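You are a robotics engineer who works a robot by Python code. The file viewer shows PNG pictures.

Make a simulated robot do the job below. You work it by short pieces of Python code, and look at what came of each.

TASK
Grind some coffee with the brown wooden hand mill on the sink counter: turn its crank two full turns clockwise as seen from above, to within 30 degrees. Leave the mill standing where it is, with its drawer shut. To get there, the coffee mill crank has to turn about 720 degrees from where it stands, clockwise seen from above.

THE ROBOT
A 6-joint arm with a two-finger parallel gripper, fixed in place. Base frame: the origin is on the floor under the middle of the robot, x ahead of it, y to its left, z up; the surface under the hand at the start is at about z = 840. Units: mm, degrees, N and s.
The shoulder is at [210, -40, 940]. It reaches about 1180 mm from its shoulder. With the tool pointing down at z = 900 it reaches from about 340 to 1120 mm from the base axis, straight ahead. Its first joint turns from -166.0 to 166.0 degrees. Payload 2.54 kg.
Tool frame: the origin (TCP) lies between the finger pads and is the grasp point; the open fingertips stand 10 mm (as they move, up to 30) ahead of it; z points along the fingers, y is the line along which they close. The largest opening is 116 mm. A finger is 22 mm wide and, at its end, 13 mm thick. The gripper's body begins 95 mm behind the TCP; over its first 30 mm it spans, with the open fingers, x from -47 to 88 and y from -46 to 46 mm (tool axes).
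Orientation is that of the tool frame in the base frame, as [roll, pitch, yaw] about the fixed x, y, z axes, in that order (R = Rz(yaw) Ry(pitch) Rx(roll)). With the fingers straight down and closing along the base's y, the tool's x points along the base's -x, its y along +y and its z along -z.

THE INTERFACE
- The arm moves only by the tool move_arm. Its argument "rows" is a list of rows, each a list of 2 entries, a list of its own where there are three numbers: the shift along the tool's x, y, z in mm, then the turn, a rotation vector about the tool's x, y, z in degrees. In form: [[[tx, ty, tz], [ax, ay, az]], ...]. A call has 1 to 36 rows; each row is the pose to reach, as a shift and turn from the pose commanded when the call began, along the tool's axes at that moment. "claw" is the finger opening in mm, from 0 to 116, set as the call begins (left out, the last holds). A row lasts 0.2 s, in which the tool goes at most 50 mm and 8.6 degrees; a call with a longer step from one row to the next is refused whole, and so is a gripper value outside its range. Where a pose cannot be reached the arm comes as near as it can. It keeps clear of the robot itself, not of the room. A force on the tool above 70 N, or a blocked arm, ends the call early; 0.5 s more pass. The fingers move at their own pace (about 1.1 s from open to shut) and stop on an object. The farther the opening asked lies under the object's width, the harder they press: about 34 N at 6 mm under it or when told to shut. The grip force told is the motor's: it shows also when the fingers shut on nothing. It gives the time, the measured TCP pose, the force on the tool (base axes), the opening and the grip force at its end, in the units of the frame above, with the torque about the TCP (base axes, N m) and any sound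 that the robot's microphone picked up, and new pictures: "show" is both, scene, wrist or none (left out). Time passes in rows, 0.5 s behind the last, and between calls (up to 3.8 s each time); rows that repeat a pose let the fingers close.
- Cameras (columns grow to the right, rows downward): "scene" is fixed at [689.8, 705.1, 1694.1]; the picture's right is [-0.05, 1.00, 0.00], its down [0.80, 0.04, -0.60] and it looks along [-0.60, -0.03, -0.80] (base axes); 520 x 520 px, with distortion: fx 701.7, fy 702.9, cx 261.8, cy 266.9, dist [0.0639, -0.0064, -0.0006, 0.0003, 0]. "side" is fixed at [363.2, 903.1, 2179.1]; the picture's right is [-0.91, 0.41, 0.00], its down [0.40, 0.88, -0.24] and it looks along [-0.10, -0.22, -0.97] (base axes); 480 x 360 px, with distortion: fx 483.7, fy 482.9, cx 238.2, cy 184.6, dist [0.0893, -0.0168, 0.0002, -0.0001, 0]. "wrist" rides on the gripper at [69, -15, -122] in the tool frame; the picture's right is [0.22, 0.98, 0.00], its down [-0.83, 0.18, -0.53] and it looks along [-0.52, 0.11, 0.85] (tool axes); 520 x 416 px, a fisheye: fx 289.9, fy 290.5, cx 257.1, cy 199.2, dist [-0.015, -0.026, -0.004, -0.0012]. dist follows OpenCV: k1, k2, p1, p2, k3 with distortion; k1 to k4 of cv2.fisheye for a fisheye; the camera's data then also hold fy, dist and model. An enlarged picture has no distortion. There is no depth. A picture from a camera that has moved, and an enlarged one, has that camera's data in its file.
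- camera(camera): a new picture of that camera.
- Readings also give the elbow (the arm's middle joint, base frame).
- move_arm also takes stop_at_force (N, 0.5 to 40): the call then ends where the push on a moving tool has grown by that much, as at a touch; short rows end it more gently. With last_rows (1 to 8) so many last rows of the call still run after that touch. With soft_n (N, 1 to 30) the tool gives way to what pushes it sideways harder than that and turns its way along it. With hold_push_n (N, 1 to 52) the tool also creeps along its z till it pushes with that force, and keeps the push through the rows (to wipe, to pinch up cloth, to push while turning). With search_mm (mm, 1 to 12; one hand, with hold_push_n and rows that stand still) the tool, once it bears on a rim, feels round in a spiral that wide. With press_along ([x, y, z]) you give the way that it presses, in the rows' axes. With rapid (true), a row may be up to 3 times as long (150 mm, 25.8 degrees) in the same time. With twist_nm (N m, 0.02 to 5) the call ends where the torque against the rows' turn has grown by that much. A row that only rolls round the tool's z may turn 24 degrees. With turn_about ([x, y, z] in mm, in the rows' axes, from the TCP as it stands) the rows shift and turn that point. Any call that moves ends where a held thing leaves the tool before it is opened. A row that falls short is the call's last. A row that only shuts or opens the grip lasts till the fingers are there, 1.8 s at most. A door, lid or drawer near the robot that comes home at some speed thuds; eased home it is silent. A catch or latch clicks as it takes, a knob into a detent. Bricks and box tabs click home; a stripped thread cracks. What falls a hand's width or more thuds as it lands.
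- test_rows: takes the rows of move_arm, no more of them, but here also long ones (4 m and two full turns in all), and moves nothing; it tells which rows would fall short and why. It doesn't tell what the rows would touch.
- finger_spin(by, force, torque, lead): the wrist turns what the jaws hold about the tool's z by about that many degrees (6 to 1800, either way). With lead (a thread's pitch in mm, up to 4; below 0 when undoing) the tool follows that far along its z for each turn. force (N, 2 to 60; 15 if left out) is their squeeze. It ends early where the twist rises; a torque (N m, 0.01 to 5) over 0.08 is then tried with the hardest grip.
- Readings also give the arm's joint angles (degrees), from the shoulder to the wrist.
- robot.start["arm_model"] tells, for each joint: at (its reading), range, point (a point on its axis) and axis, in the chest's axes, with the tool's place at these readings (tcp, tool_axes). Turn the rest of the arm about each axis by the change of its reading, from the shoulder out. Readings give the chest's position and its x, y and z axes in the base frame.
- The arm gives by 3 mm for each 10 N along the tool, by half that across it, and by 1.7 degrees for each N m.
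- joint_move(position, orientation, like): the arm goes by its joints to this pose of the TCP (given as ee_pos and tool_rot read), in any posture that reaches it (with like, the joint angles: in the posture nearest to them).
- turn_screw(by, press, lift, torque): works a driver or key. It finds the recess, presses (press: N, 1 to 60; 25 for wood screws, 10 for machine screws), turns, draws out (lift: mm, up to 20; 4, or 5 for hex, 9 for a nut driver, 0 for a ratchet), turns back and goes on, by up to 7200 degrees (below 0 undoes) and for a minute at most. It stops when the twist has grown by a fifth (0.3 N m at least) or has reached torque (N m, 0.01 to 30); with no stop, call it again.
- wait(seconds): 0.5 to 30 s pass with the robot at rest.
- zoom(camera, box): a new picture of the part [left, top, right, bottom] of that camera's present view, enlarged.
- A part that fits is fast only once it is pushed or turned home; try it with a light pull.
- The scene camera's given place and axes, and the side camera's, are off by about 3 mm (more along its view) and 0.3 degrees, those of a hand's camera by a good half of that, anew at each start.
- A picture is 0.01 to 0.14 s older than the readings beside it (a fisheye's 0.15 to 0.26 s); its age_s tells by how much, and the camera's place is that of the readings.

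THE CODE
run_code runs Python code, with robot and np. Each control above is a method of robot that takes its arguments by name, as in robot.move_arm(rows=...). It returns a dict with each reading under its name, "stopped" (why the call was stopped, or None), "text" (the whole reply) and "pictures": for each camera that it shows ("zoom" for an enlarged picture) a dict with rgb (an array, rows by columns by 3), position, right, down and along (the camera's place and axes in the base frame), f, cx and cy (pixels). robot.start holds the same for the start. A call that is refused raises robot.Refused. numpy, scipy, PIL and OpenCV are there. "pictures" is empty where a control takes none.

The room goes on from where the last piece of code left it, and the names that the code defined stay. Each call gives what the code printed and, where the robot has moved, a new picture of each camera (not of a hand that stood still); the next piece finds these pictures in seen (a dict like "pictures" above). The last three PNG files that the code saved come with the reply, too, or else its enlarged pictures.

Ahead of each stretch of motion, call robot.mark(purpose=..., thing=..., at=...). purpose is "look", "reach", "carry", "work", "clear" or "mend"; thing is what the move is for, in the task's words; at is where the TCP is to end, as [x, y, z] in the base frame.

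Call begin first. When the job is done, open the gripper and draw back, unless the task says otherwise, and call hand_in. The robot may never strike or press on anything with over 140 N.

Request:
begin()

```text
The code runs in /workdir/runs/start0.
clock: 0.0
ee_pos: [54.0, 524.4, 1161.4]
tool_rot: [-180.0, 0.0, 179.9]
wrist_force: [-0.1, 1.3, 0.2]
torque: [0.04, 0.0, 0.04]
opening: 115.9
gripper_force: 0.1
joint angles: [-105.4, 11.7, 0.0, 85.4, 0.0, 90.0, 105.4]
elbow: [185.0, 46.8, 1373.6]
chest position: [209.9, 1.0, 938.7]
chest axes: [[1.0, 0.0004, -0.0003], [-0.0004, 1.0, -0.0011], [0.0003, 0.0011, 1.0]]
at 0 s; pictures: scene, wrist, side
```

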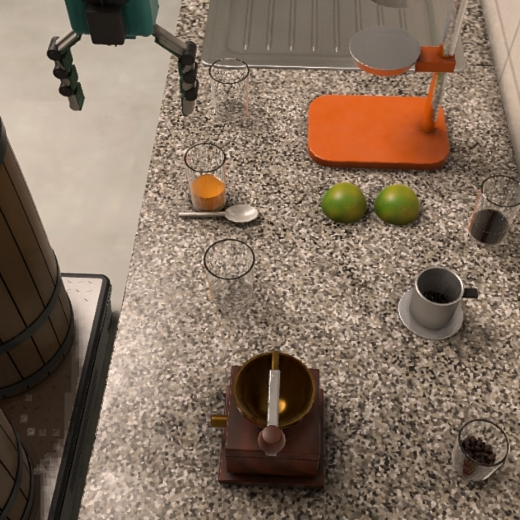

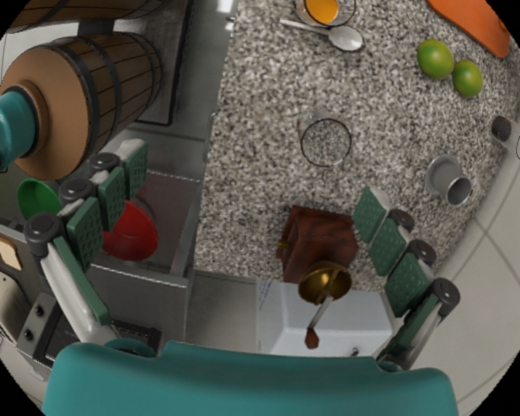

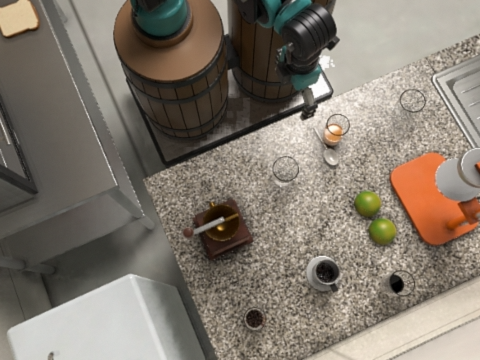

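```python
import json
print(robot.start.keys())
print(robot.start['arm_model'])
for k,v in robot.start['pictures'].items():
    print(k, {a:b for a,b in v.items() if a!='rgb'})
from PIL import Image
z1=robot.zoom(camera='scene', box=[190,335,355,500])
z2=robot.zoom(camera='side', box=[175,185,265,275])
z3=robot.zoom(camera='wrist', box=[235,195,395,355])
Z={}
for n,z in zip(['scene','side','wrist'],[z1,z2,z3]):
    p=z['pictures']['zoom']; Z[n]=p
    print(n,p['rgb'].shape,{a:b for a,b in p.items() if a!='rgb'})
    Image.fromarray(p['rgb']).save(f'z_{n}.png')
```

```text
dict_keys(['stopped', 'text', 'clock', 'ee_pos', 'tool_rot', 'wrist_force', 'torque', 'opening', 'gripper_force', 'joint angles', 'elbow', 'chest position', 'chest axes', 'pictures', 'arm_model'])
{'at': [-105.43, 11.67, 0.0, 85.39, -0.02, 89.96, 105.42], 'range': [[-164.0, 164.0], [-52.0, 84.0], [0.0, 0.0], [28.0, 167.0], [-164.0, 164.0], [-115.0, 115.0], [-172.0, 172.0]], 'point': [[-0.3, -40.9, -159.3], [-0.3, -41.1, 0.7], [-7.5, -15.2, 131.5], [-24.4, 45.3, 436.8], [-129.2, 424.6, 468.9], [-155.8, 521.0, 469.0], [-155.7, 521.1, 404.0]], 'axis': [[0.0003, 0.0011, -1.0], [0.0, 0.0, 0.0], [0.0, 0.0, 0.0], [0.0, 0.0, 0.0], [-0.2661, 0.9639, 0.001], [-0.9639, -0.2661, -0.001], [0.0005, 0.0018, -1.0]], 'slides': [False, False, False, False, False, False, False], 'tcp': [-155.6, 521.4, 224.0], 'tool_axes': [[-1.0, -0.0003, -0.0005], [-0.0003, 1.0, 0.0018], [0.0005, 0.0018, -1.0]]}
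scene {'position': array([ 689.8,  705.1, 1694.1]), 'right': array([-0.0451,  0.999 ,  0.    ]), 'down': array([ 0.8006,  0.0361, -0.5981]), 'along': array([-0.5975, -0.027 , -0.8014]), 'f': 701.7, 'cx': 261.8, 'cy': 266.9, 'fy': 702.9, 'dist': array([ 0.0639, -0.0064, -0.0006,  0.0003,  0.    ]), 'model': 'radial', 'age_s': 0.101}
wrist {'position': array([ -13.7,  508.8, 1283.3]), 'right': array([-0.215 ,  0.9766, -0.0017]), 'down': array([0.8254, 0.1826, 0.5342]), 'along': array([ 0.522 ,  0.1135, -0.8454]), 'f': 289.9, 'cx': 257.1, 'cy': 199.2, 'fy': 290.5, 'dist': array([-0.015 , -0.026 , -0.004 , -0.0012]), 'model': 'fisheye', 'age_s': 0.197}
side {'position': array([ 363.2,  903.1, 2179.1]), 'right': array([-0.9104,  0.4136,  0.    ]), 'down': array([ 0.4015,  0.8837, -0.2407]), 'along': array([-0.0995, -0.2191, -0.9706]), 'f': 483.7, 'cx': 238.2, 'cy': 184.6, 'fy': 482.9, 'dist': array([ 0.0893, -0.0168,  0.0002, -0.0001,  0.    ]), 'model': 'radial', 'age_s': 0.069}
scene (520, 520, 3) {'position': array([ 689.8,  705.1, 1694.1]), 'right': array([-0.0451,  0.999 ,  0.    ]), 'down': array([ 0.8006,  0.0361, -0.5981]), 'along': array([-0.5975, -0.027 , -0.8014]), 'f': 2214.4, 'cx': 226.3, 'cy': -212.1, 'age_s': 0.101}
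side (358, 480, 3) {'position': array([ 363.2,  903.1, 2179.1]), 'right': array([-0.9104,  0.4136,  0.    ]), 'down': array([ 0.4015,  0.8837, -0.2407]), 'along': array([-0.0995, -0.2191, -0.9706]), 'f': 1929.8, 'cx': 312.3, 'cy': -1.7, 'age_s': 0.069}
wrist (520, 520, 3) {'position': array([ -13.7,  508.8, 1283.3]), 'right': array([-0.215 ,  0.9766, -0.0017]), 'down': array([0.8254, 0.1826, 0.5342]), 'along': array([ 0.522 ,  0.1135, -0.8454]), 'f': 760.8, 'cx': 67.0, 'cy': 11.8, 'age_s': 0.197}
at 0 s; pictures: z_scene.png, z_side.png, z_wrist.png
```

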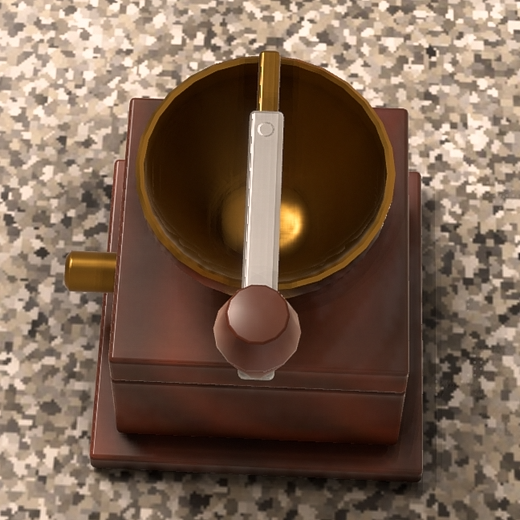

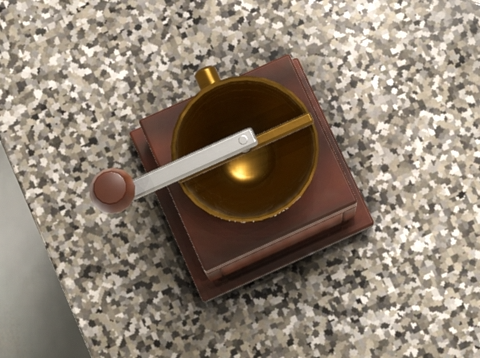

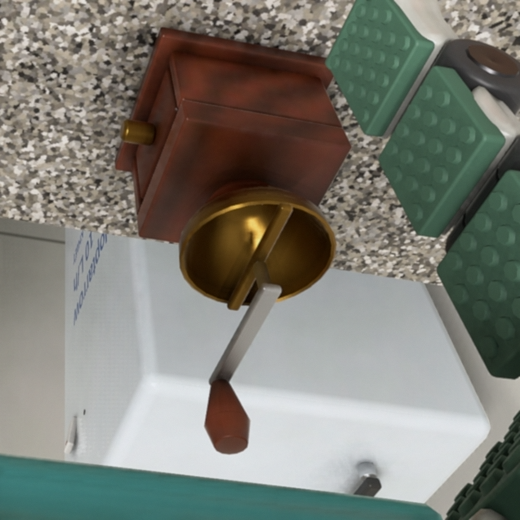

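```python
z1=robot.zoom(camera='scene', box=[230,360,330,460])
z2=robot.zoom(camera='side', box=[178,197,248,249.5])
z3=robot.zoom(camera='wrist', box=[280,270,360,350])
Z2={}
for n,z in zip(['scene','side','wrist'],[z1,z2,z3]):
    p=z['pictures']['zoom']; Z2[n]=p
    print(n,p['rgb'].shape,{a:b for a,b in p.items() if a!='rgb'})
    im=Image.fromarray(p['rgb']); im=im.resize((im.width*2,im.height*2),Image.LANCZOS); im.save(f'z2_{n}.png')
```

```text
scene (520, 520, 3) {'position': array([ 689.8,  705.1, 1694.1]), 'right': array([-0.0451,  0.999 ,  0.    ]), 'down': array([ 0.8006,  0.0361, -0.5981]), 'along': array([-0.5975, -0.027 , -0.8014]), 'f': 3654.3, 'cx': 165.5, 'cy': -481.5, 'age_s': 0.101}
side (358, 480, 3) {'position': array([ 363.2,  903.1, 2179.1]), 'right': array([-0.9104,  0.4136,  0.    ]), 'down': array([ 0.4015,  0.8837, -0.2407]), 'along': array([-0.0995, -0.2191, -0.9706]), 'f': 3303.5, 'cx': 411.6, 'cy': -85.0, 'age_s': 0.069}
wrist (520, 520, 3) {'position': array([ -13.7,  508.8, 1283.3]), 'right': array([-0.215 ,  0.9766, -0.0017]), 'down': array([0.8254, 0.1826, 0.5342]), 'along': array([ 0.522 ,  0.1135, -0.8454]), 'f': 1446.7, 'cx': -99.7, 'cy': -361.1, 'age_s': 0.197}
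at 0 s; pictures: z2_scene.png, z2_side.png, z2_wrist.png
```

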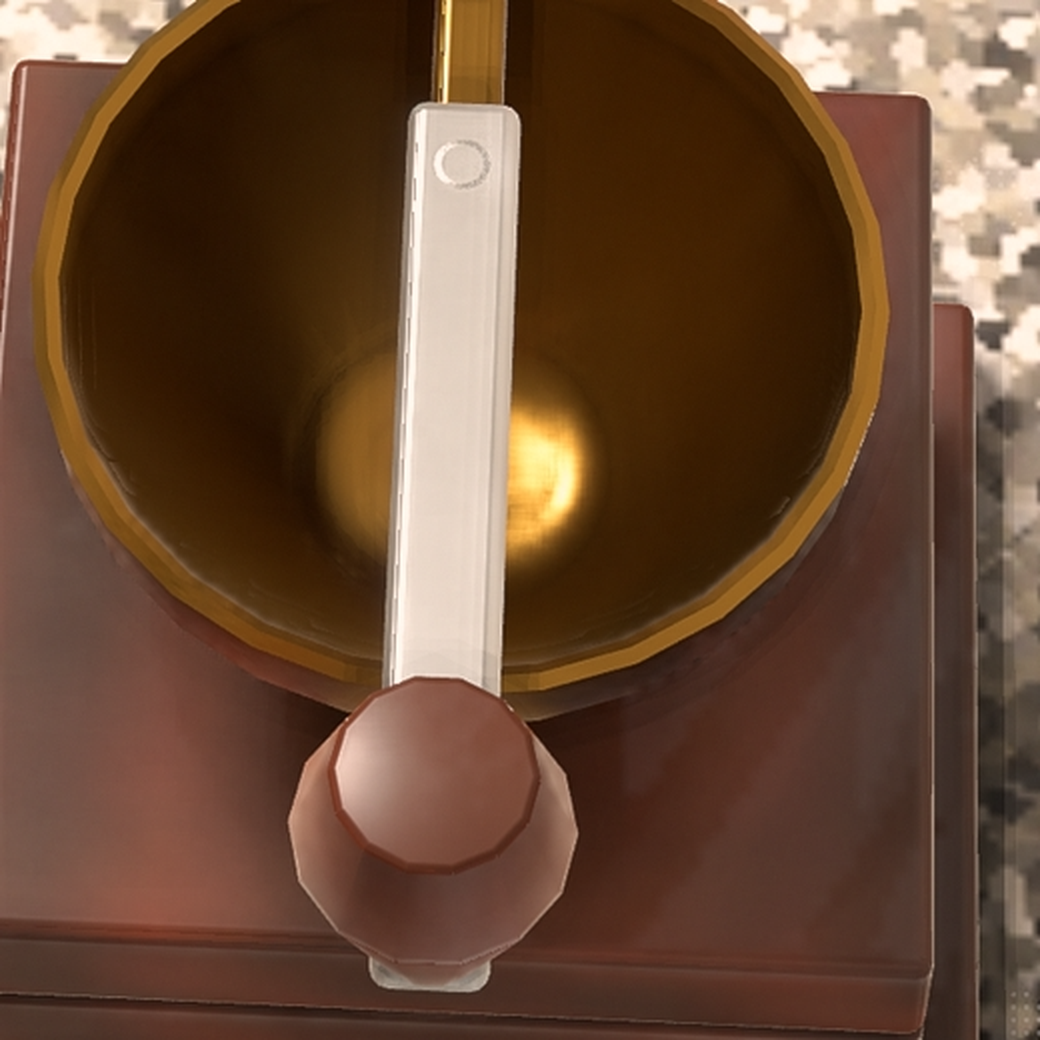

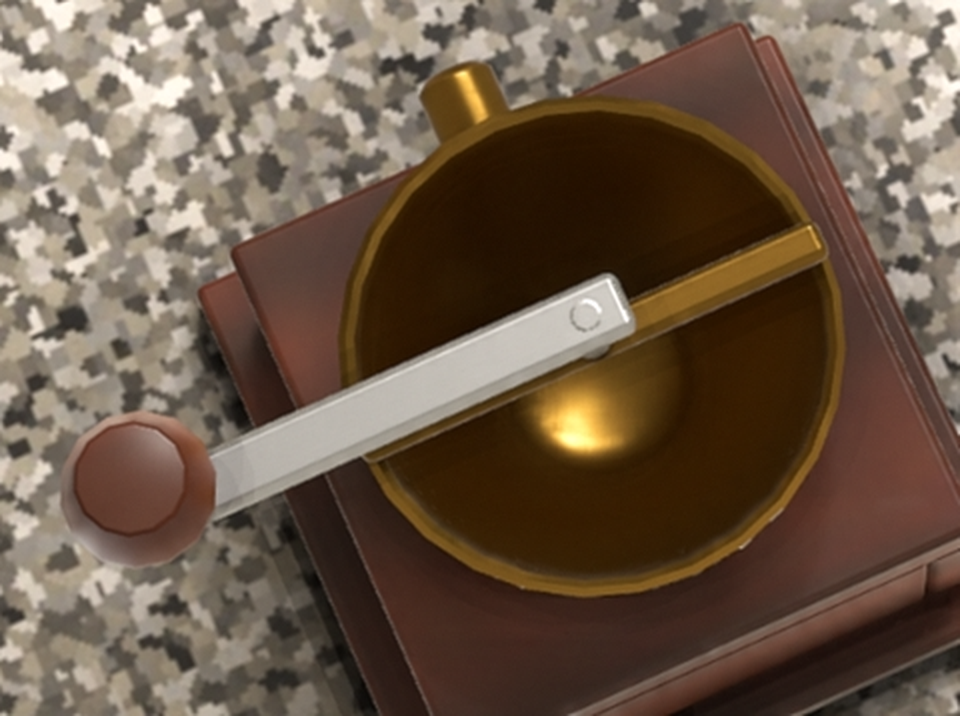

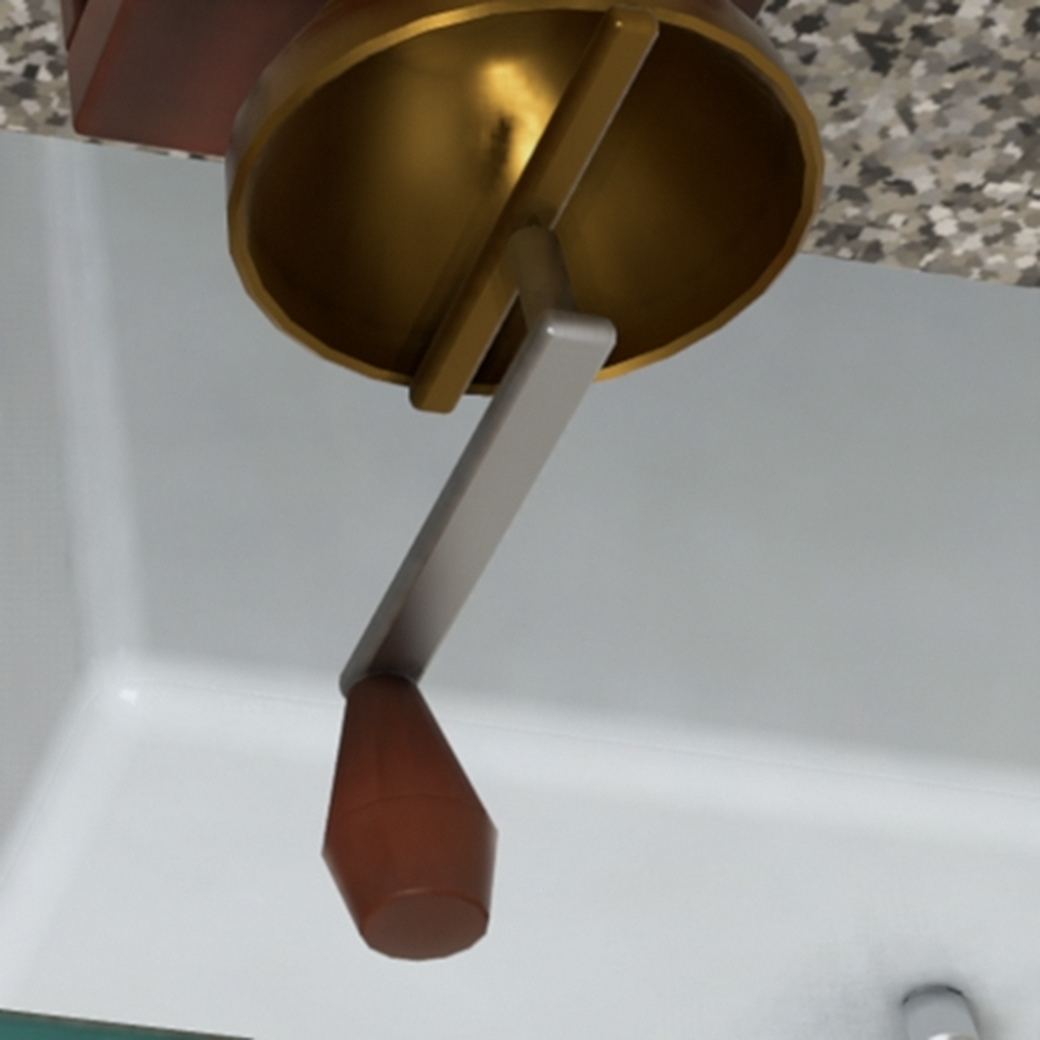

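```python
def ray(p,u,v,s=1):
    if s!=1: u=(u+0.5)/s-0.5; v=(v+0.5)/s-0.5
    d=p['along']+p['right']*(u-p['cx'])/p['f']+p['down']*(v-p['cy'])/p['f']
    return np.array(p['position'],float), d/np.linalg.norm(d)
def tri(rs):
    A=np.zeros((3,3));b=np.zeros(3)
    for o,d in rs:
        M=np.eye(3)-np.outer(d,d);A+=M;b+=M@o
    x=np.linalg.solve(A,b)
    return x.round(1),[ (( (np.eye(3)-np.outer(d,d))@(o-x))).round(1).tolist() for o,d in rs]
def atz(r,z):
    o,d=r; return o+d*(z-o[2])/d[2]
def proj(p,X,s=1):
    v=np.array(X)-p['position']; z=v@p['along']
    u=p['cx']+p['f']*(v@p['right'])/z; w=p['cy']+p['f']*(v@p['down'])/z
    return np.array([(u+.5)*s-.5,(w+.5)*s-.5])
shaft=[ray(Z2['scene'],461.5,164,2),ray(Z2['side'],586,315,2),ray(Z2['wrist'],568,357,2)]
knob=[ray(Z2['scene'],434,774,2),ray(Z2['side'],130,478,2),ray(Z2['wrist'],424,925,2)]
print('shaft',tri(shaft),tri(shaft[:2]))
print('knob',tri(knob),tri(knob[:2]))
# crank arm inner corners (top)
c1=[ray(Z2['scene'],413,106,2),ray(Z2['side'],612,275,2),ray(Z2['wrist'],548,325,2)]
c2=[ray(Z2['scene'],517,109,2),ray(Z2['side'],634,324,2),ray(Z2['wrist'],613,330,2)]
print(tri(c1),tri(c2))
# bridge end
b=[ray(Z2['side'],819,242,2),ray(Z2['wrist'],635,17,2),ray(Z['scene'],270,52)]
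print(tri(b))
# box top corners
print(tri([ray(Z['scene'],132,99),ray(Z['side'],290,55),ray(Z['wrist'],184,100)]))
print(tri([ray(Z['scene'],407,110),ray(Z['side'],357,202),ray(Z['wrist'],344,127)]))
print(tri([ray(Z['scene'],110,358),ray(Z['side'],142,121),ray(Z['wrist'],140,236)]))
print(tri([ray(Z['scene'],407,374),ray(Z['side'],207,273)]))
# base corners
print(tri([ray(Z['scene'],91,457),ray(Z['side'],131,133),ray(Z['wrist'],117,168)]))
print(tri([ray(Z['scene'],422,473),ray(Z['side'],203,300)]))
print(tri([ray(Z['scene'],421,173),ray(Z['side'],373,223)]))
```

```text
shaft (array([ 320.8,  701.3, 1002. ]), [[0.9, 1.0, -0.5], [-2.0, 0.3, 0.0], [1.1, -1.2, 0.5]]) (array([318.8, 701.5, 996.7]), [[0.3, 0.8, -0.1], [-0.3, -0.8, 0.1]])
knob (array([ 406.2,  701. , 1041.3]), [[1.2, 1.0, -0.5], [-2.4, 0.7, -0.2], [1.2, -1.7, 0.7]]) (array([ 404.3,  701.3, 1034.4]), [[0.3, 0.7, -0.1], [-0.3, -0.7, 0.1]])
(array([ 314. ,  696.1, 1002. ]), [[1.0, 0.8, -0.6], [-2.4, 0.8, -0.0], [1.4, -1.6, 0.6]]) (array([ 313.8,  706.4, 1001.6]), [[0.9, 1.5, -0.5], [-2.2, 0.2, 0.1], [1.3, -1.7, 0.4]])
(array([275.1, 701.7, 975.9]), [[-2.1, 0.8, 0.0], [1.5, -1.7, 0.3], [0.6, 1.0, -0.3]])
(array([263.3, 646.2, 911.1]), [[-0.6, 1.9, 0.2], [-0.2, 0.2, -0.0], [0.8, -2.1, -0.2]])
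(array([263.5, 754.9, 909.5]), [[-1.3, 2.9, 0.9], [0.0, -0.0, 0.0], [1.3, -2.9, -0.9]])
(array([374.1, 647.5, 922.5]), [[1.3, 0.9, -0.6], [-2.8, 1.4, -0.3], [1.6, -2.2, 0.9]])
(array([372.5, 757.2, 912.1]), [[0.1, 0.2, -0.0], [-0.1, -0.2, 0.0]])
(array([384.6, 637.7, 848.4]), [[1.1, 1.0, -0.5], [-2.5, 0.9, -0.2], [1.4, -1.9, 0.7]])
(array([383.6, 766.2, 842.3]), [[0.7, 1.5, -0.1], [-0.7, -1.5, 0.1]])
(array([255. , 766.6, 843.9]), [[0.6, 1.5, -0.2], [-0.6, -1.5, 0.2]])
at 0 s; pictures: none, as the robot has not moved
```

```python
z=robot.zoom(camera='scene', box=[35,0,215,180]); Zf=z['pictures']['zoom']
im=Image.fromarray(Zf['rgb']); im.resize((1040,1040),Image.LANCZOS).save('f.png')
print(proj(Zf,[54,524.4,1161.4],2),proj(Zf,[54,524.4-58,1151.4],2),proj(Zf,[54,524.4+58,1151.4],2))
for zz in [1000,1010,1020,1025,1030,1040]:
    print(zz,proj(Z2['wrist'],[406.2+1.2,701-1.7,zz+.7],2),proj(Z2['scene'],[406.2+1.2,702,zz-.5],2))
# knob width
print('width',(578-289)/2/Z2['scene']['f']*((np.array([406,701,1027])-Z2['scene']['position'])@Z2['scene']['along']))
print('width',(216-61)/2/Z2['side']['f']*((np.array([406,701,1027])-Z2['side']['position'])@Z2['side']['along']))
for n,rs,rk in zip(['scene','side','wrist'],shaft,knob):
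    s=atz(rs,1001.5);k=atz(rk,1041); print(n,s.round(1),k.round(1),np.hypot(*(k-s)[:2]).round(2),np.degrees(np.arctan2((k-s)[1],(k-s)[0])).round(2))
```

```text
[546.39499844 547.54399858] [267.20996744 578.42896051] [841.61462814 595.65537591]
1000 [379.28017581 672.13304165] [428.60955205 943.94855159]
1010 [389.53410575 729.85813111] [429.69426777 904.31622242]
1020 [400.16213849 789.6892538 ] [430.80348982 863.78850385]
1025 [405.62290013 820.43092611] [431.36755171 843.17933733]
1030 [411.1851275  851.74380555] [431.93805817 822.3347057 ]
1040 [422.62550548 916.14807262] [433.09885162 779.92271902]
width 27.84956017021043
width 27.17250103677917
scene [ 321.7  702.3 1001.5] [ 407.4  702.  1041. ] 85.73 -0.14
side [ 318.7  701.5 1001.5] [ 403.8  701.7 1041. ] 85.02 0.14
wrist [ 323.   700.7 1001.5] [ 409.2  700.1 1041. ] 86.15 -0.42
at 0 s; pictures: f.png
```

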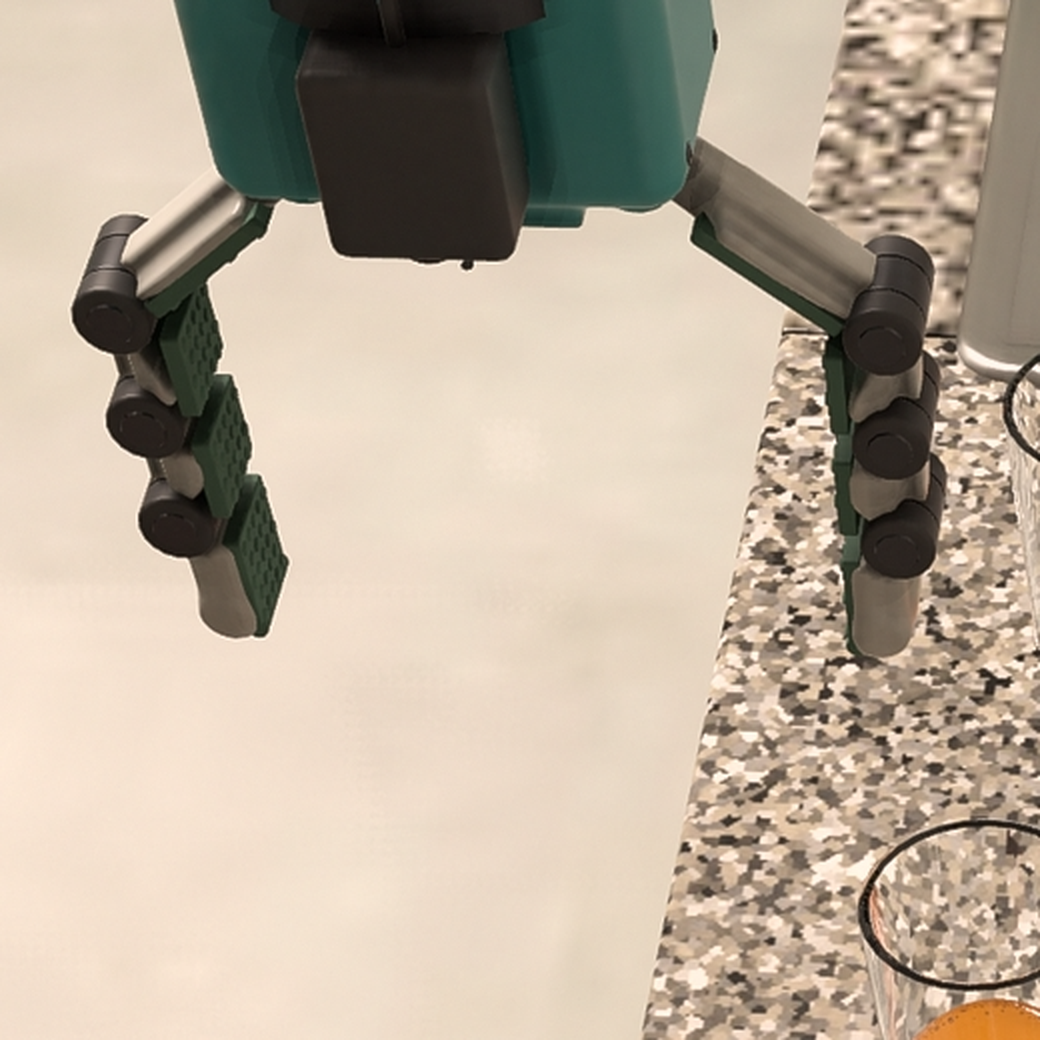

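```python
from scipy.spatial.transform import Rotation as Rot
def Rm(rpy): return Rot.from_euler('xyz',rpy,degrees=True).as_matrix()
cmdP=np.array(robot.start['ee_pos'],float); cmdR=Rm(robot.start['tool_rot'])
RD=Rm([180,0,180])
def mkrows(Ps,Rs=None):
    rows=[]
    for i,P in enumerate(Ps):
        R=cmdR if Rs is None else Rs[i]
        rows.append([(cmdR.T@(np.array(P)-cmdP)).tolist(), Rot.from_matrix(cmdR.T@R).as_rotvec(degrees=True).tolist()])
    return rows
def ease(n): 
    t=np.arange(1,n+1)/n; return t*t*(3-2*t)
def rep(r):
    print({k:r[k] for k in ['stopped','clock','ee_pos','tool_rot','wrist_force','torque','opening','gripper_force','joint angles']})
goal=np.array([406,701,1090.])
Ps=[]
for s in ease(14):
    P=cmdP+(goal-cmdP)*s
    P[2]=cmdP[2]+(goal[2]-cmdP[2])*s**2.5
    Ps.append(P)
rows=mkrows(Ps,[RD]*len(Ps))
print(robot.test_rows(rows=rows)['text'])
circ=[[320.5+85.5*np.cos(a),701+85.5*np.sin(a),1038] for a in -np.linspace(0,2*np.pi,13)]
print(robot.test_rows(rows=mkrows([goal]+circ))['text'])
robot.mark(purpose='reach',thing='coffee mill crank knob',at=[406,701,1038])
r=robot.move_arm(rows=rows,claw=52)
print(r['text'])
cmdP=goal.copy();cmdR=RD.copy()
```

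```text
every row is in reach
every row is in reach
clock: 3.8
ee_pos: [406.1, 701.9, 1093.3]
tool_rot: [179.9, 0.0, 180.0]
wrist_force: [-0.3, 0.2, -0.1]
torque: [0.03, 0.0, -0.05]
opening: 51.7
gripper_force: 0.1
joint angles: [-75.2, 37.6, 0.0, 83.2, 0.0, 89.8, 75.1]
elbow: [278.3, 221.9, 1290.4]
joints allow a turn about the tool's z of: [90.0, -240.0]
chest position: [211.0, 1.7, 938.9]
chest axes: [[1.0, 0.0, -0.0006], [0.0, 1.0, -0.0018], [0.0006, 0.0018, 1.0]]
at 4 s; pictures: scene, wrist, side
```

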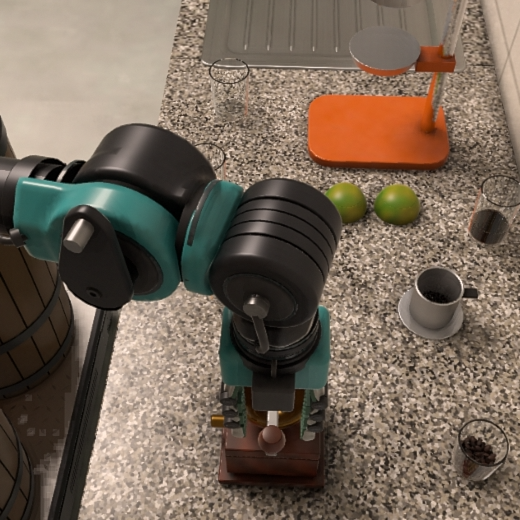

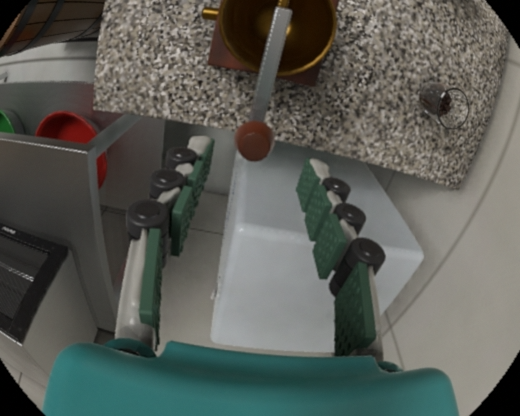

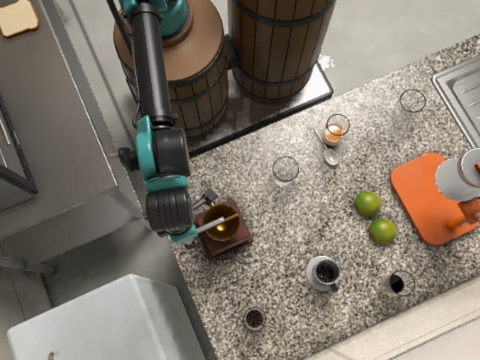

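```python
za=robot.zoom(camera='wrist', box=[180,100,340,220]); A1=za['pictures']['zoom']
print(za['text'])
zb=robot.zoom(camera='wrist', box=[200,0,350,170]); A2=zb['pictures']['zoom']
zc=robot.zoom(camera='scene', box=[215,375,335,495]); A3=zc['pictures']['zoom']
def sv(p,n,s=2):
    im=Image.fromarray(p['rgb']); im.resize((im.width*s,im.height*s),Image.LANCZOS).save(n)
    print(n,p['rgb'].shape,{a:b for a,b in p.items() if a!='rgb'})
sv(A1,'a1.png');sv(A2,'a2.png');sv(A3,'a3.png')
for p in (A1,A2,A3): print(proj(p,[406,701,1041],2),proj(p,[320.6,701,1001.5],2))
```

```text
3.02 times; it has an f, cx and cy of its own
a1.png (520, 520, 3) {'position': array([ 337.2,  686.5, 1213.7]), 'right': array([-0.2147,  0.9766,  0.002 ]), 'down': array([0.826 , 0.1804, 0.534 ]), 'along': array([ 0.5211,  0.1163, -0.8455]), 'f': 876.2, 'cx': 249.8, 'cy': 388.7, 'age_s': 0.185}
a2.png (520, 520, 3) {'position': array([ 337.2,  686.5, 1213.7]), 'right': array([-0.2147,  0.9766,  0.002 ]), 'down': array([0.826 , 0.1804, 0.534 ]), 'along': array([ 0.5211,  0.1163, -0.8455]), 'f': 666.3, 'cx': 203.9, 'cy': 587.2, 'age_s': 0.185}
a3.png (520, 520, 3) {'position': array([ 689.8,  705.1, 1694.1]), 'right': array([-0.0451,  0.999 ,  0.    ]), 'down': array([ 0.8006,  0.0361, -0.5981]), 'along': array([-0.5975, -0.027 , -0.8014]), 'f': 3046.5, 'cx': 202.8, 'cy': -465.3, 'age_s': 0.089}
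[490.97253678 464.97749771] [ 675.90093688 -486.32517258]
[401.35908612 936.94032952] [541.98656042 213.52904304]
[482.61446427 505.16660349] [504.71039389   0.74395604]
at 4 s; pictures: a1.png, a2.png, a3.png
```

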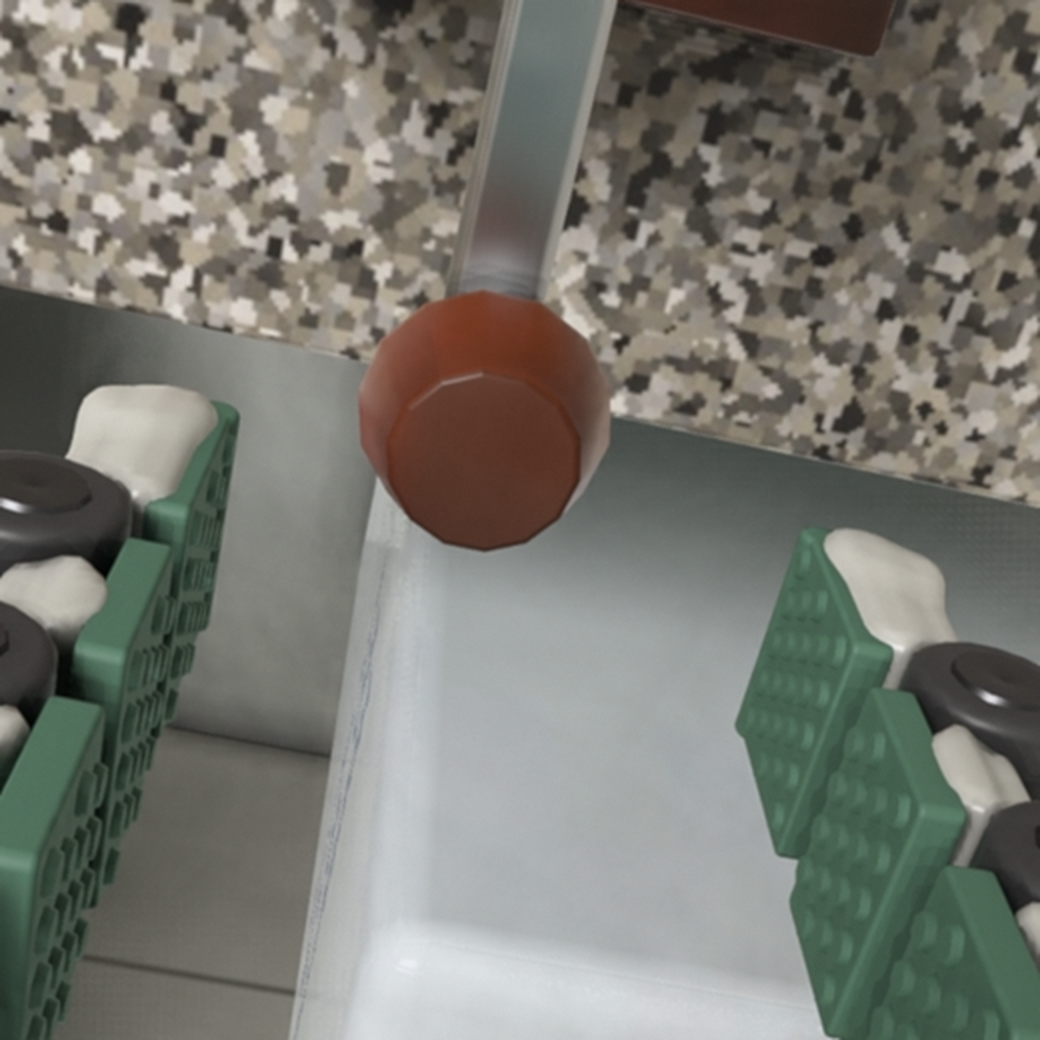

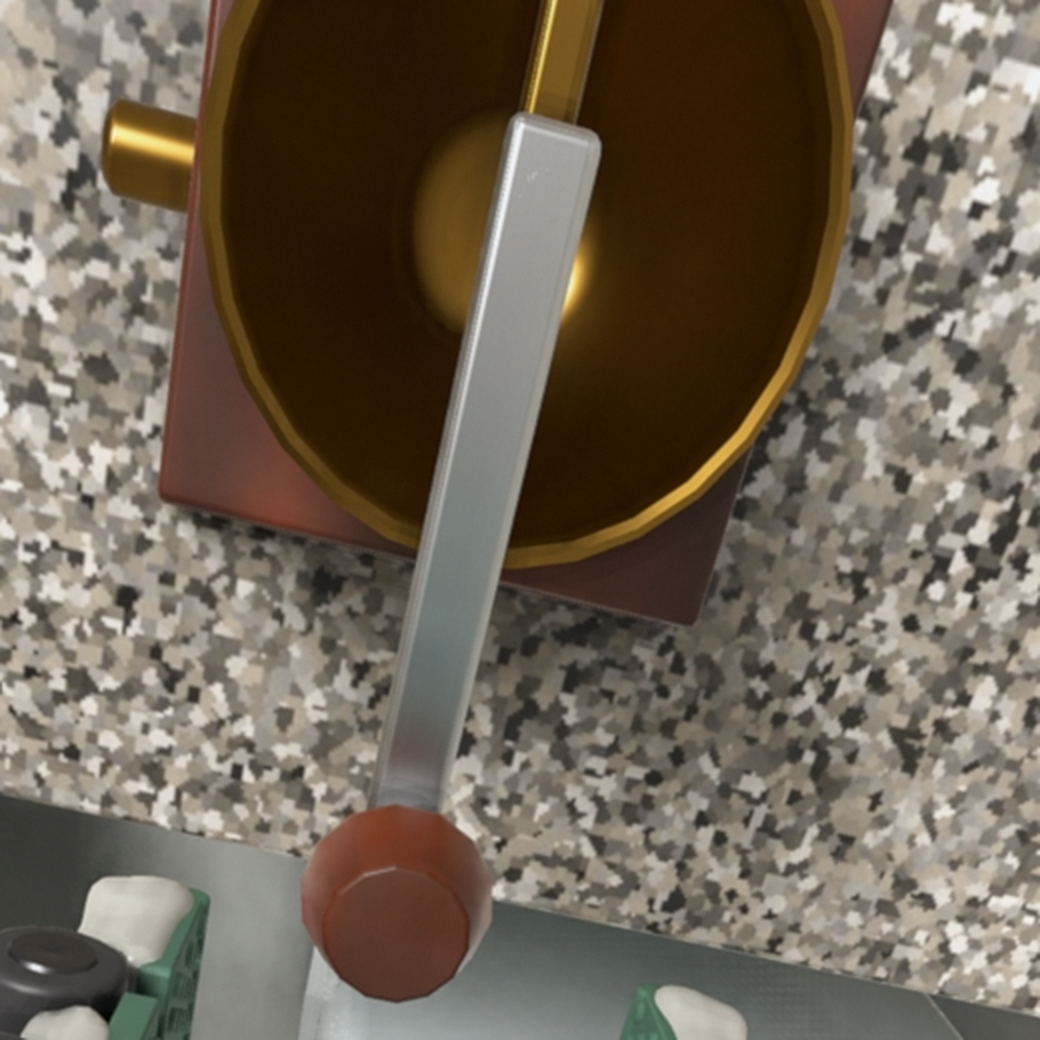

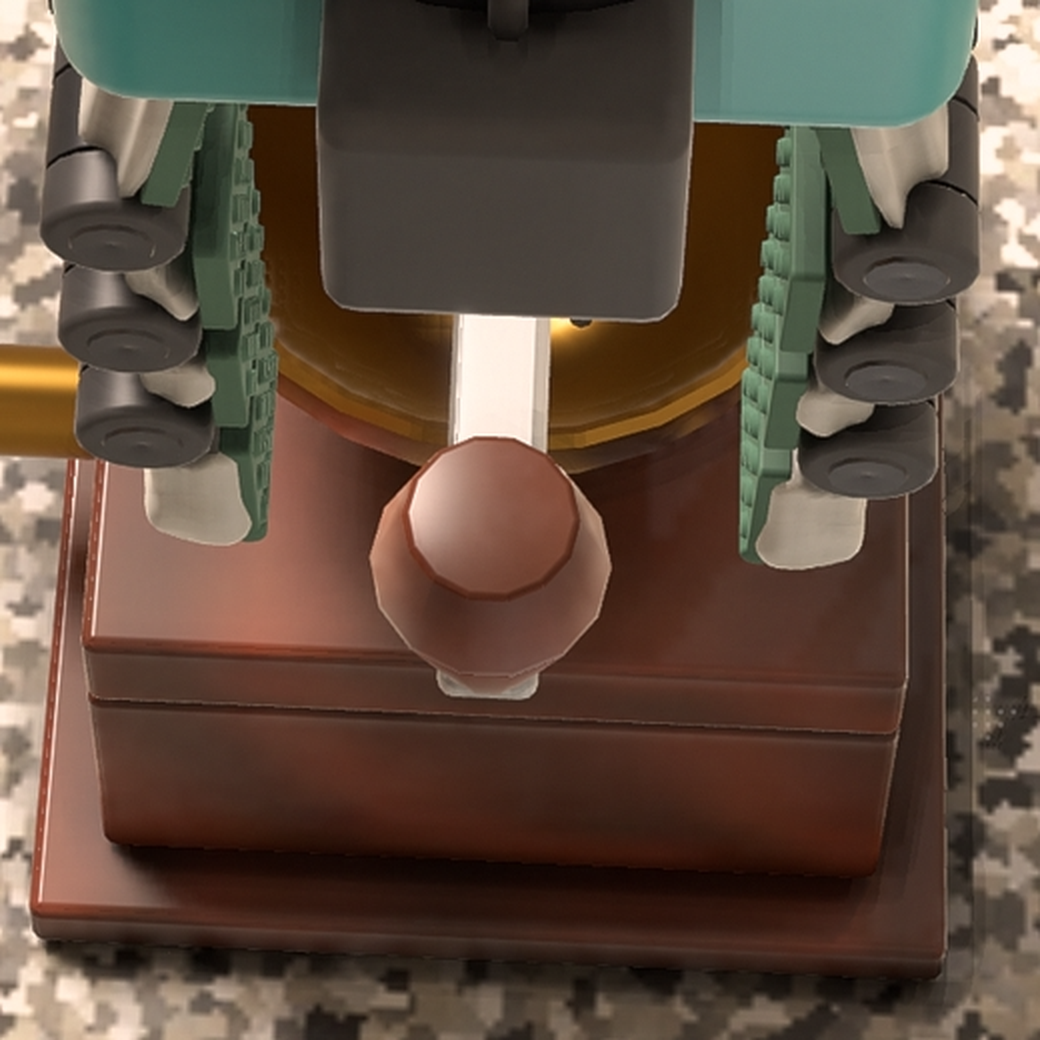

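```python
k4=ray(A1,483.5,461,2)
print('knob',tri(knob+[k4]),'\n',tri([knob[2],k4]),'\n',tri([knob[0],k4]))
c14=ray(A2,517,116,2); c24=ray(A2,598,134,2)
print(tri(c1+[c14]),tri([c1[2],c14]),tri([c1[0],c14]))
print(tri(c2+[c24]),tri([c2[2],c24]),tri([c2[0],c24]))
s4=ray(A2,546,194,2)
print(tri(shaft+[s4]),tri([shaft[0],s4]))
# finger tips: pad's near corner at the tip lies at x=TCP-11
def atx(r,x):
    o,d=r; return (o+d*(x-o[0])/d[0]).round(1)
def aty(r,y):
    o,d=r; return (o+d*(y-o[1])/d[1]).round(1)
print('tips wrist',atx(ray(A1,236,408,2),395.3),atx(ray(A1,803,532,2),395.3),aty(ray(A1,803,532,2),702+26), atx(ray(A1,738,728,2),417.3))
print('tips scene',atx(ray(A3,265,538,2),417.3),atx(ray(A3,742,558,2),417.3))
print(tri([ray(A1,738,728,2),ray(A3,742,558,2)]))
```

```text
knob (array([ 406. ,  700.8, 1041.1]), [[1.3, 1.3, -0.6], [-2.2, 0.9, -0.2], [1.3, -1.6, 1.0], [-0.3, -0.6, -0.2]]) 
 (array([ 405.4,  699.3, 1042.8]), [[0.4, -0.7, 0.1], [-0.4, 0.7, -0.1]]) 
 (array([ 406.6,  701.2, 1038.7]), [[-0.1, 0.9, 0.0], [0.1, -0.9, -0.0]])
(array([ 313.3,  695.8, 1002.2]), [[1.6, 1.1, -0.9], [-1.7, 1.1, -0.1], [1.6, -1.6, 0.8], [-1.5, -0.5, 0.2]]) (array([ 312.6,  694.1, 1004.7]), [[0.5, -1.0, -0.1], [-0.5, 1.0, 0.1]]) (array([310.6, 696.2, 993.1]), [[-0.1, 0.6, 0.0], [0.1, -0.6, -0.0]])
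(array([ 313. ,  706.2, 1001.7]), [[1.6, 1.8, -0.8], [-1.4, 0.4, -0.0], [1.6, -1.7, 0.7], [-1.7, -0.5, 0.2]]) (array([ 312.1,  704.4, 1004.3]), [[0.5, -1.1, -0.2], [-0.5, 1.1, 0.2]]) (array([309.9, 707.3, 991.9]), [[-0.1, 0.7, 0.1], [0.1, -0.7, -0.1]])
(array([ 320.1,  701.2, 1002.1]), [[1.5, 1.1, -0.8], [-1.3, 0.5, -0.0], [1.4, -1.3, 0.7], [-1.5, -0.2, 0.1]]) (array([317.8, 701.9, 994. ]), [[-0.1, 0.4, 0.0], [0.1, -0.4, -0.0]])
tips wrist [ 395.3  675.9 1066.8] [ 395.3  727.5 1068.5] [ 396.   728.  1066.7] [ 417.3  728.2 1066.6]
tips scene [ 417.3  677.1 1055.6] [ 417.3  730.  1055.7]
(array([ 419.9,  729.6, 1061.8]), [[0.0, -0.1, -0.0], [-0.0, 0.1, 0.0]])
at 4 s; pictures: none, as the robot has not moved
```

```python
from scipy.optimize import least_squares
obs=[ # cam id, picture, scale, point name, u,v, sigma px
(0,Z2['scene'],2,'s',461.5,164,1.5),(1,Z2['side'],2,'s',586,315,1.5),
(0,Z2['scene'],2,'k',434,774,1.5),(1,Z2['side'],2,'k',130,478,1.5),(2,Z2['wrist'],2,'k',424,925,2),(2,A1,2,'k',483.5,461,2),
(0,Z2['scene'],2,'c1',413,106,3),(1,Z2['side'],2,'c1',612,275,3),(2,Z2['wrist'],2,'c1',548,325,4),(2,A2,2,'c1',517,116,3),
(0,Z2['scene'],2,'c2',517,109,3),(1,Z2['side'],2,'c2',634,324,3),(2,Z2['wrist'],2,'c2',613,330,4),(2,A2,2,'c2',598,134,3),
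(0,Z['scene'],1,'b1',132,99,2),(1,Z['side'],1,'b1',290,55,2),(2,Z['wrist'],1,'b1',184,100,2),
(0,Z['scene'],1,'b3',110,358,2),(1,Z['side'],1,'b3',142,121,2),(2,A2,2,'b3',162,497,4),
(0,Z['scene'],1,'b4',407,374,2),(1,Z['side'],1,'b4',207,273,2),(2,A2,2,'b4',695,624,4),
]
def pts(x):
    sx,sy,sz,R,th,h,e,w=x[:8]
    u=np.array([np.cos(th),np.sin(th),0]);v=np.array([-u[1],u[0],0]);s=np.array([sx,sy,sz])
    bx,by,bz,ba,bw=x[8:13]
    U=np.array([np.cos(ba),np.sin(ba),0]);V=np.array([-U[1],U[0],0]);b=np.array([sx,sy,bz])
    return dict(s=s,k=s+R*u+[0,0,h],c1=s-e*u-w*v,c2=s-e*u+w*v,b1=b-bw*U-bw*V,b3=b+bw*U-bw*V,b4=b+bw*U+bw*V)
def res(x):
    P=pts(x);out=[]
    for c,p,s,n,u,v,sg in obs:
        d=x[13+6*c:19+6*c];Rr=Rot.from_rotvec(np.radians(d[3:])).as_matrix()
        q=dict(p);q['position']=p['position']+d[:3]
        for a in('right','down','along'):q[a]=Rr@p[a]
        out+=list((proj(q,P[n],s)-[u,v])/sg)
    for c,(a,b) in enumerate([(2.5,.2),(2.5,.2),(1.3,.15)]):
        d=x[13+6*c:19+6*c];out+=list(d[:3]/a)+list(d[3:]/b)
    out+=list(x[8:10])
    return np.array(out)
x0=np.r_[320,701,1001,85,0,40,7,5,0,0,912,0,55,np.zeros(18)]
S=least_squares(res,x0);C=np.linalg.inv(S.jac.T@S.jac)
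print(S.x.round(3));print(np.sqrt(np.diag(C))[:13].round(3));print(S.fun.round(1))
```

```text
[ 3.193210e+02  7.001370e+02  1.002579e+03  8.581700e+01  1.000000e-03
  3.935600e+01  6.805000e+00  5.274000e+00  0.000000e+00  0.000000e+00
  9.188810e+02  0.000000e+00  5.469200e+01 -2.025000e+00 -2.900000e-02
  4.220000e+00 -9.400000e-02 -8.700000e-02  1.580000e-01  5.370000e-01
  4.520000e-01  2.224000e+00 -8.100000e-02 -2.800000e-02 -3.000000e-03
  4.020000e-01 -1.150000e-01 -1.742000e+00  2.300000e-02 -5.800000e-02
  2.600000e-01]
[1.282 1.258 1.523 0.294 0.002 0.443 0.23  0.148 1.    1.    1.89  0.004
 0.257]
[ 0.3 -0.4  1.6 -0.1  0.2 -0.4 -1.   0.4 -0.1 -0.2  0.1 -0.4  0.7 -0.5
 -0.4 -0.6  0.4 -1.4 -0.4 -0.4 -1.1 -0.1  0.2  0.5  0.9 -0.1 -0.1  1.5
 -0.7  0.5 -0.2 -0.4  0.9  5.1 -0.6  2.7 -1.3 -0.1 -0.2 -1.4 -0.2  1.4
 -0.8 -0.7 -1.1 -0.7 -0.8 -0.   1.7 -0.5 -0.4  0.8  0.2  0.2  0.9 -0.4
 -0.1 -0.   0.3 -0.1 -1.3  0.2 -0.4  1.7  0.   0. ]
at 4 s; pictures: none, as the robot has not moved
```

```python
goal=np.array([405.5,699.4,1039.5])
Ps=[cmdP+(goal-cmdP)*s for s in ease(6)]
r=robot.move_arm(rows=mkrows(Ps),claw=42); rep(r); cmdP=goal.copy()
if r['stopped'] is None and np.linalg.norm(r['wrist_force'])<3:
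    r=robot.move_arm(rows=mkrows([cmdP]*3),claw=24.5); print(r['text'])
zc=robot.zoom(camera='scene', box=[200,350,350,500]); B3=zc['pictures']['zoom']; sv(B3,'b3.png')
za=robot.zoom(camera='wrist', box=[180,110,340,270]); B1=za['pictures']['zoom']; sv(B1,'b1.png')
```

```text
{'stopped': None, 'clock': 5.3, 'ee_pos': [404.7, 698.9, 1040.0], 'tool_rot': [179.9, 0.0, 180.0], 'wrist_force': [0.0, 0.7, 0.0], 'torque': [0.01, 0.0, 0.02], 'opening': 41.8, 'gripper_force': 0.1, 'joint angles': [-75.2, 36.8, 0.0, 91.3, 0.0, 89.8, 75.1]}
clock: 6.9
ee_pos: [405.1, 699.9, 1040.5]
tool_rot: [-180.0, -0.1, 180.0]
wrist_force: [1.6, 0.8, 1.9]
mean force: [0.38, 0.09, 0.42]
torque: [-0.05, -0.01, 0.04]
opening: 27.1
gripper_force: 9.8
joint angles: [-75.2, 36.8, 0.0, 91.2, 0.0, 89.9, 75.1]
elbow: [277.5, 216.6, 1295.6]
joints allow a turn about the tool's z of: [90.0, -240.0]
chest position: [211.1, 1.7, 938.9]
chest axes: [[1.0, 0.0, -0.0006], [0.0, 1.0, -0.0018], [0.0006, 0.0018, 1.0]]
b3.png (520, 520, 3) {'position': array([ 689.8,  705.1, 1694.1]), 'right': array([-0.0451,  0.999 ,  0.    ]), 'down': array([ 0.8006,  0.0361, -0.5981]), 'along': array([-0.5975, -0.027 , -0.8014]), 'f': 2436.2, 'cx': 214.2, 'cy': -285.3, 'age_s': 0.098}
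b1.png (520, 520, 3) {'position': array([ 337.6,  684.4, 1163.5]), 'right': array([-2.164e-01,  9.763e-01,  5.000e-04]), 'down': array([0.8272, 0.1832, 0.5312]), 'along': array([ 0.5185,  0.1154, -0.8472]), 'f': 884.6, 'cx': 249.7, 'cy': 291.3, 'age_s': 0.194}
at 7 s; pictures: scene, wrist, side, b3.png, b1.png
```

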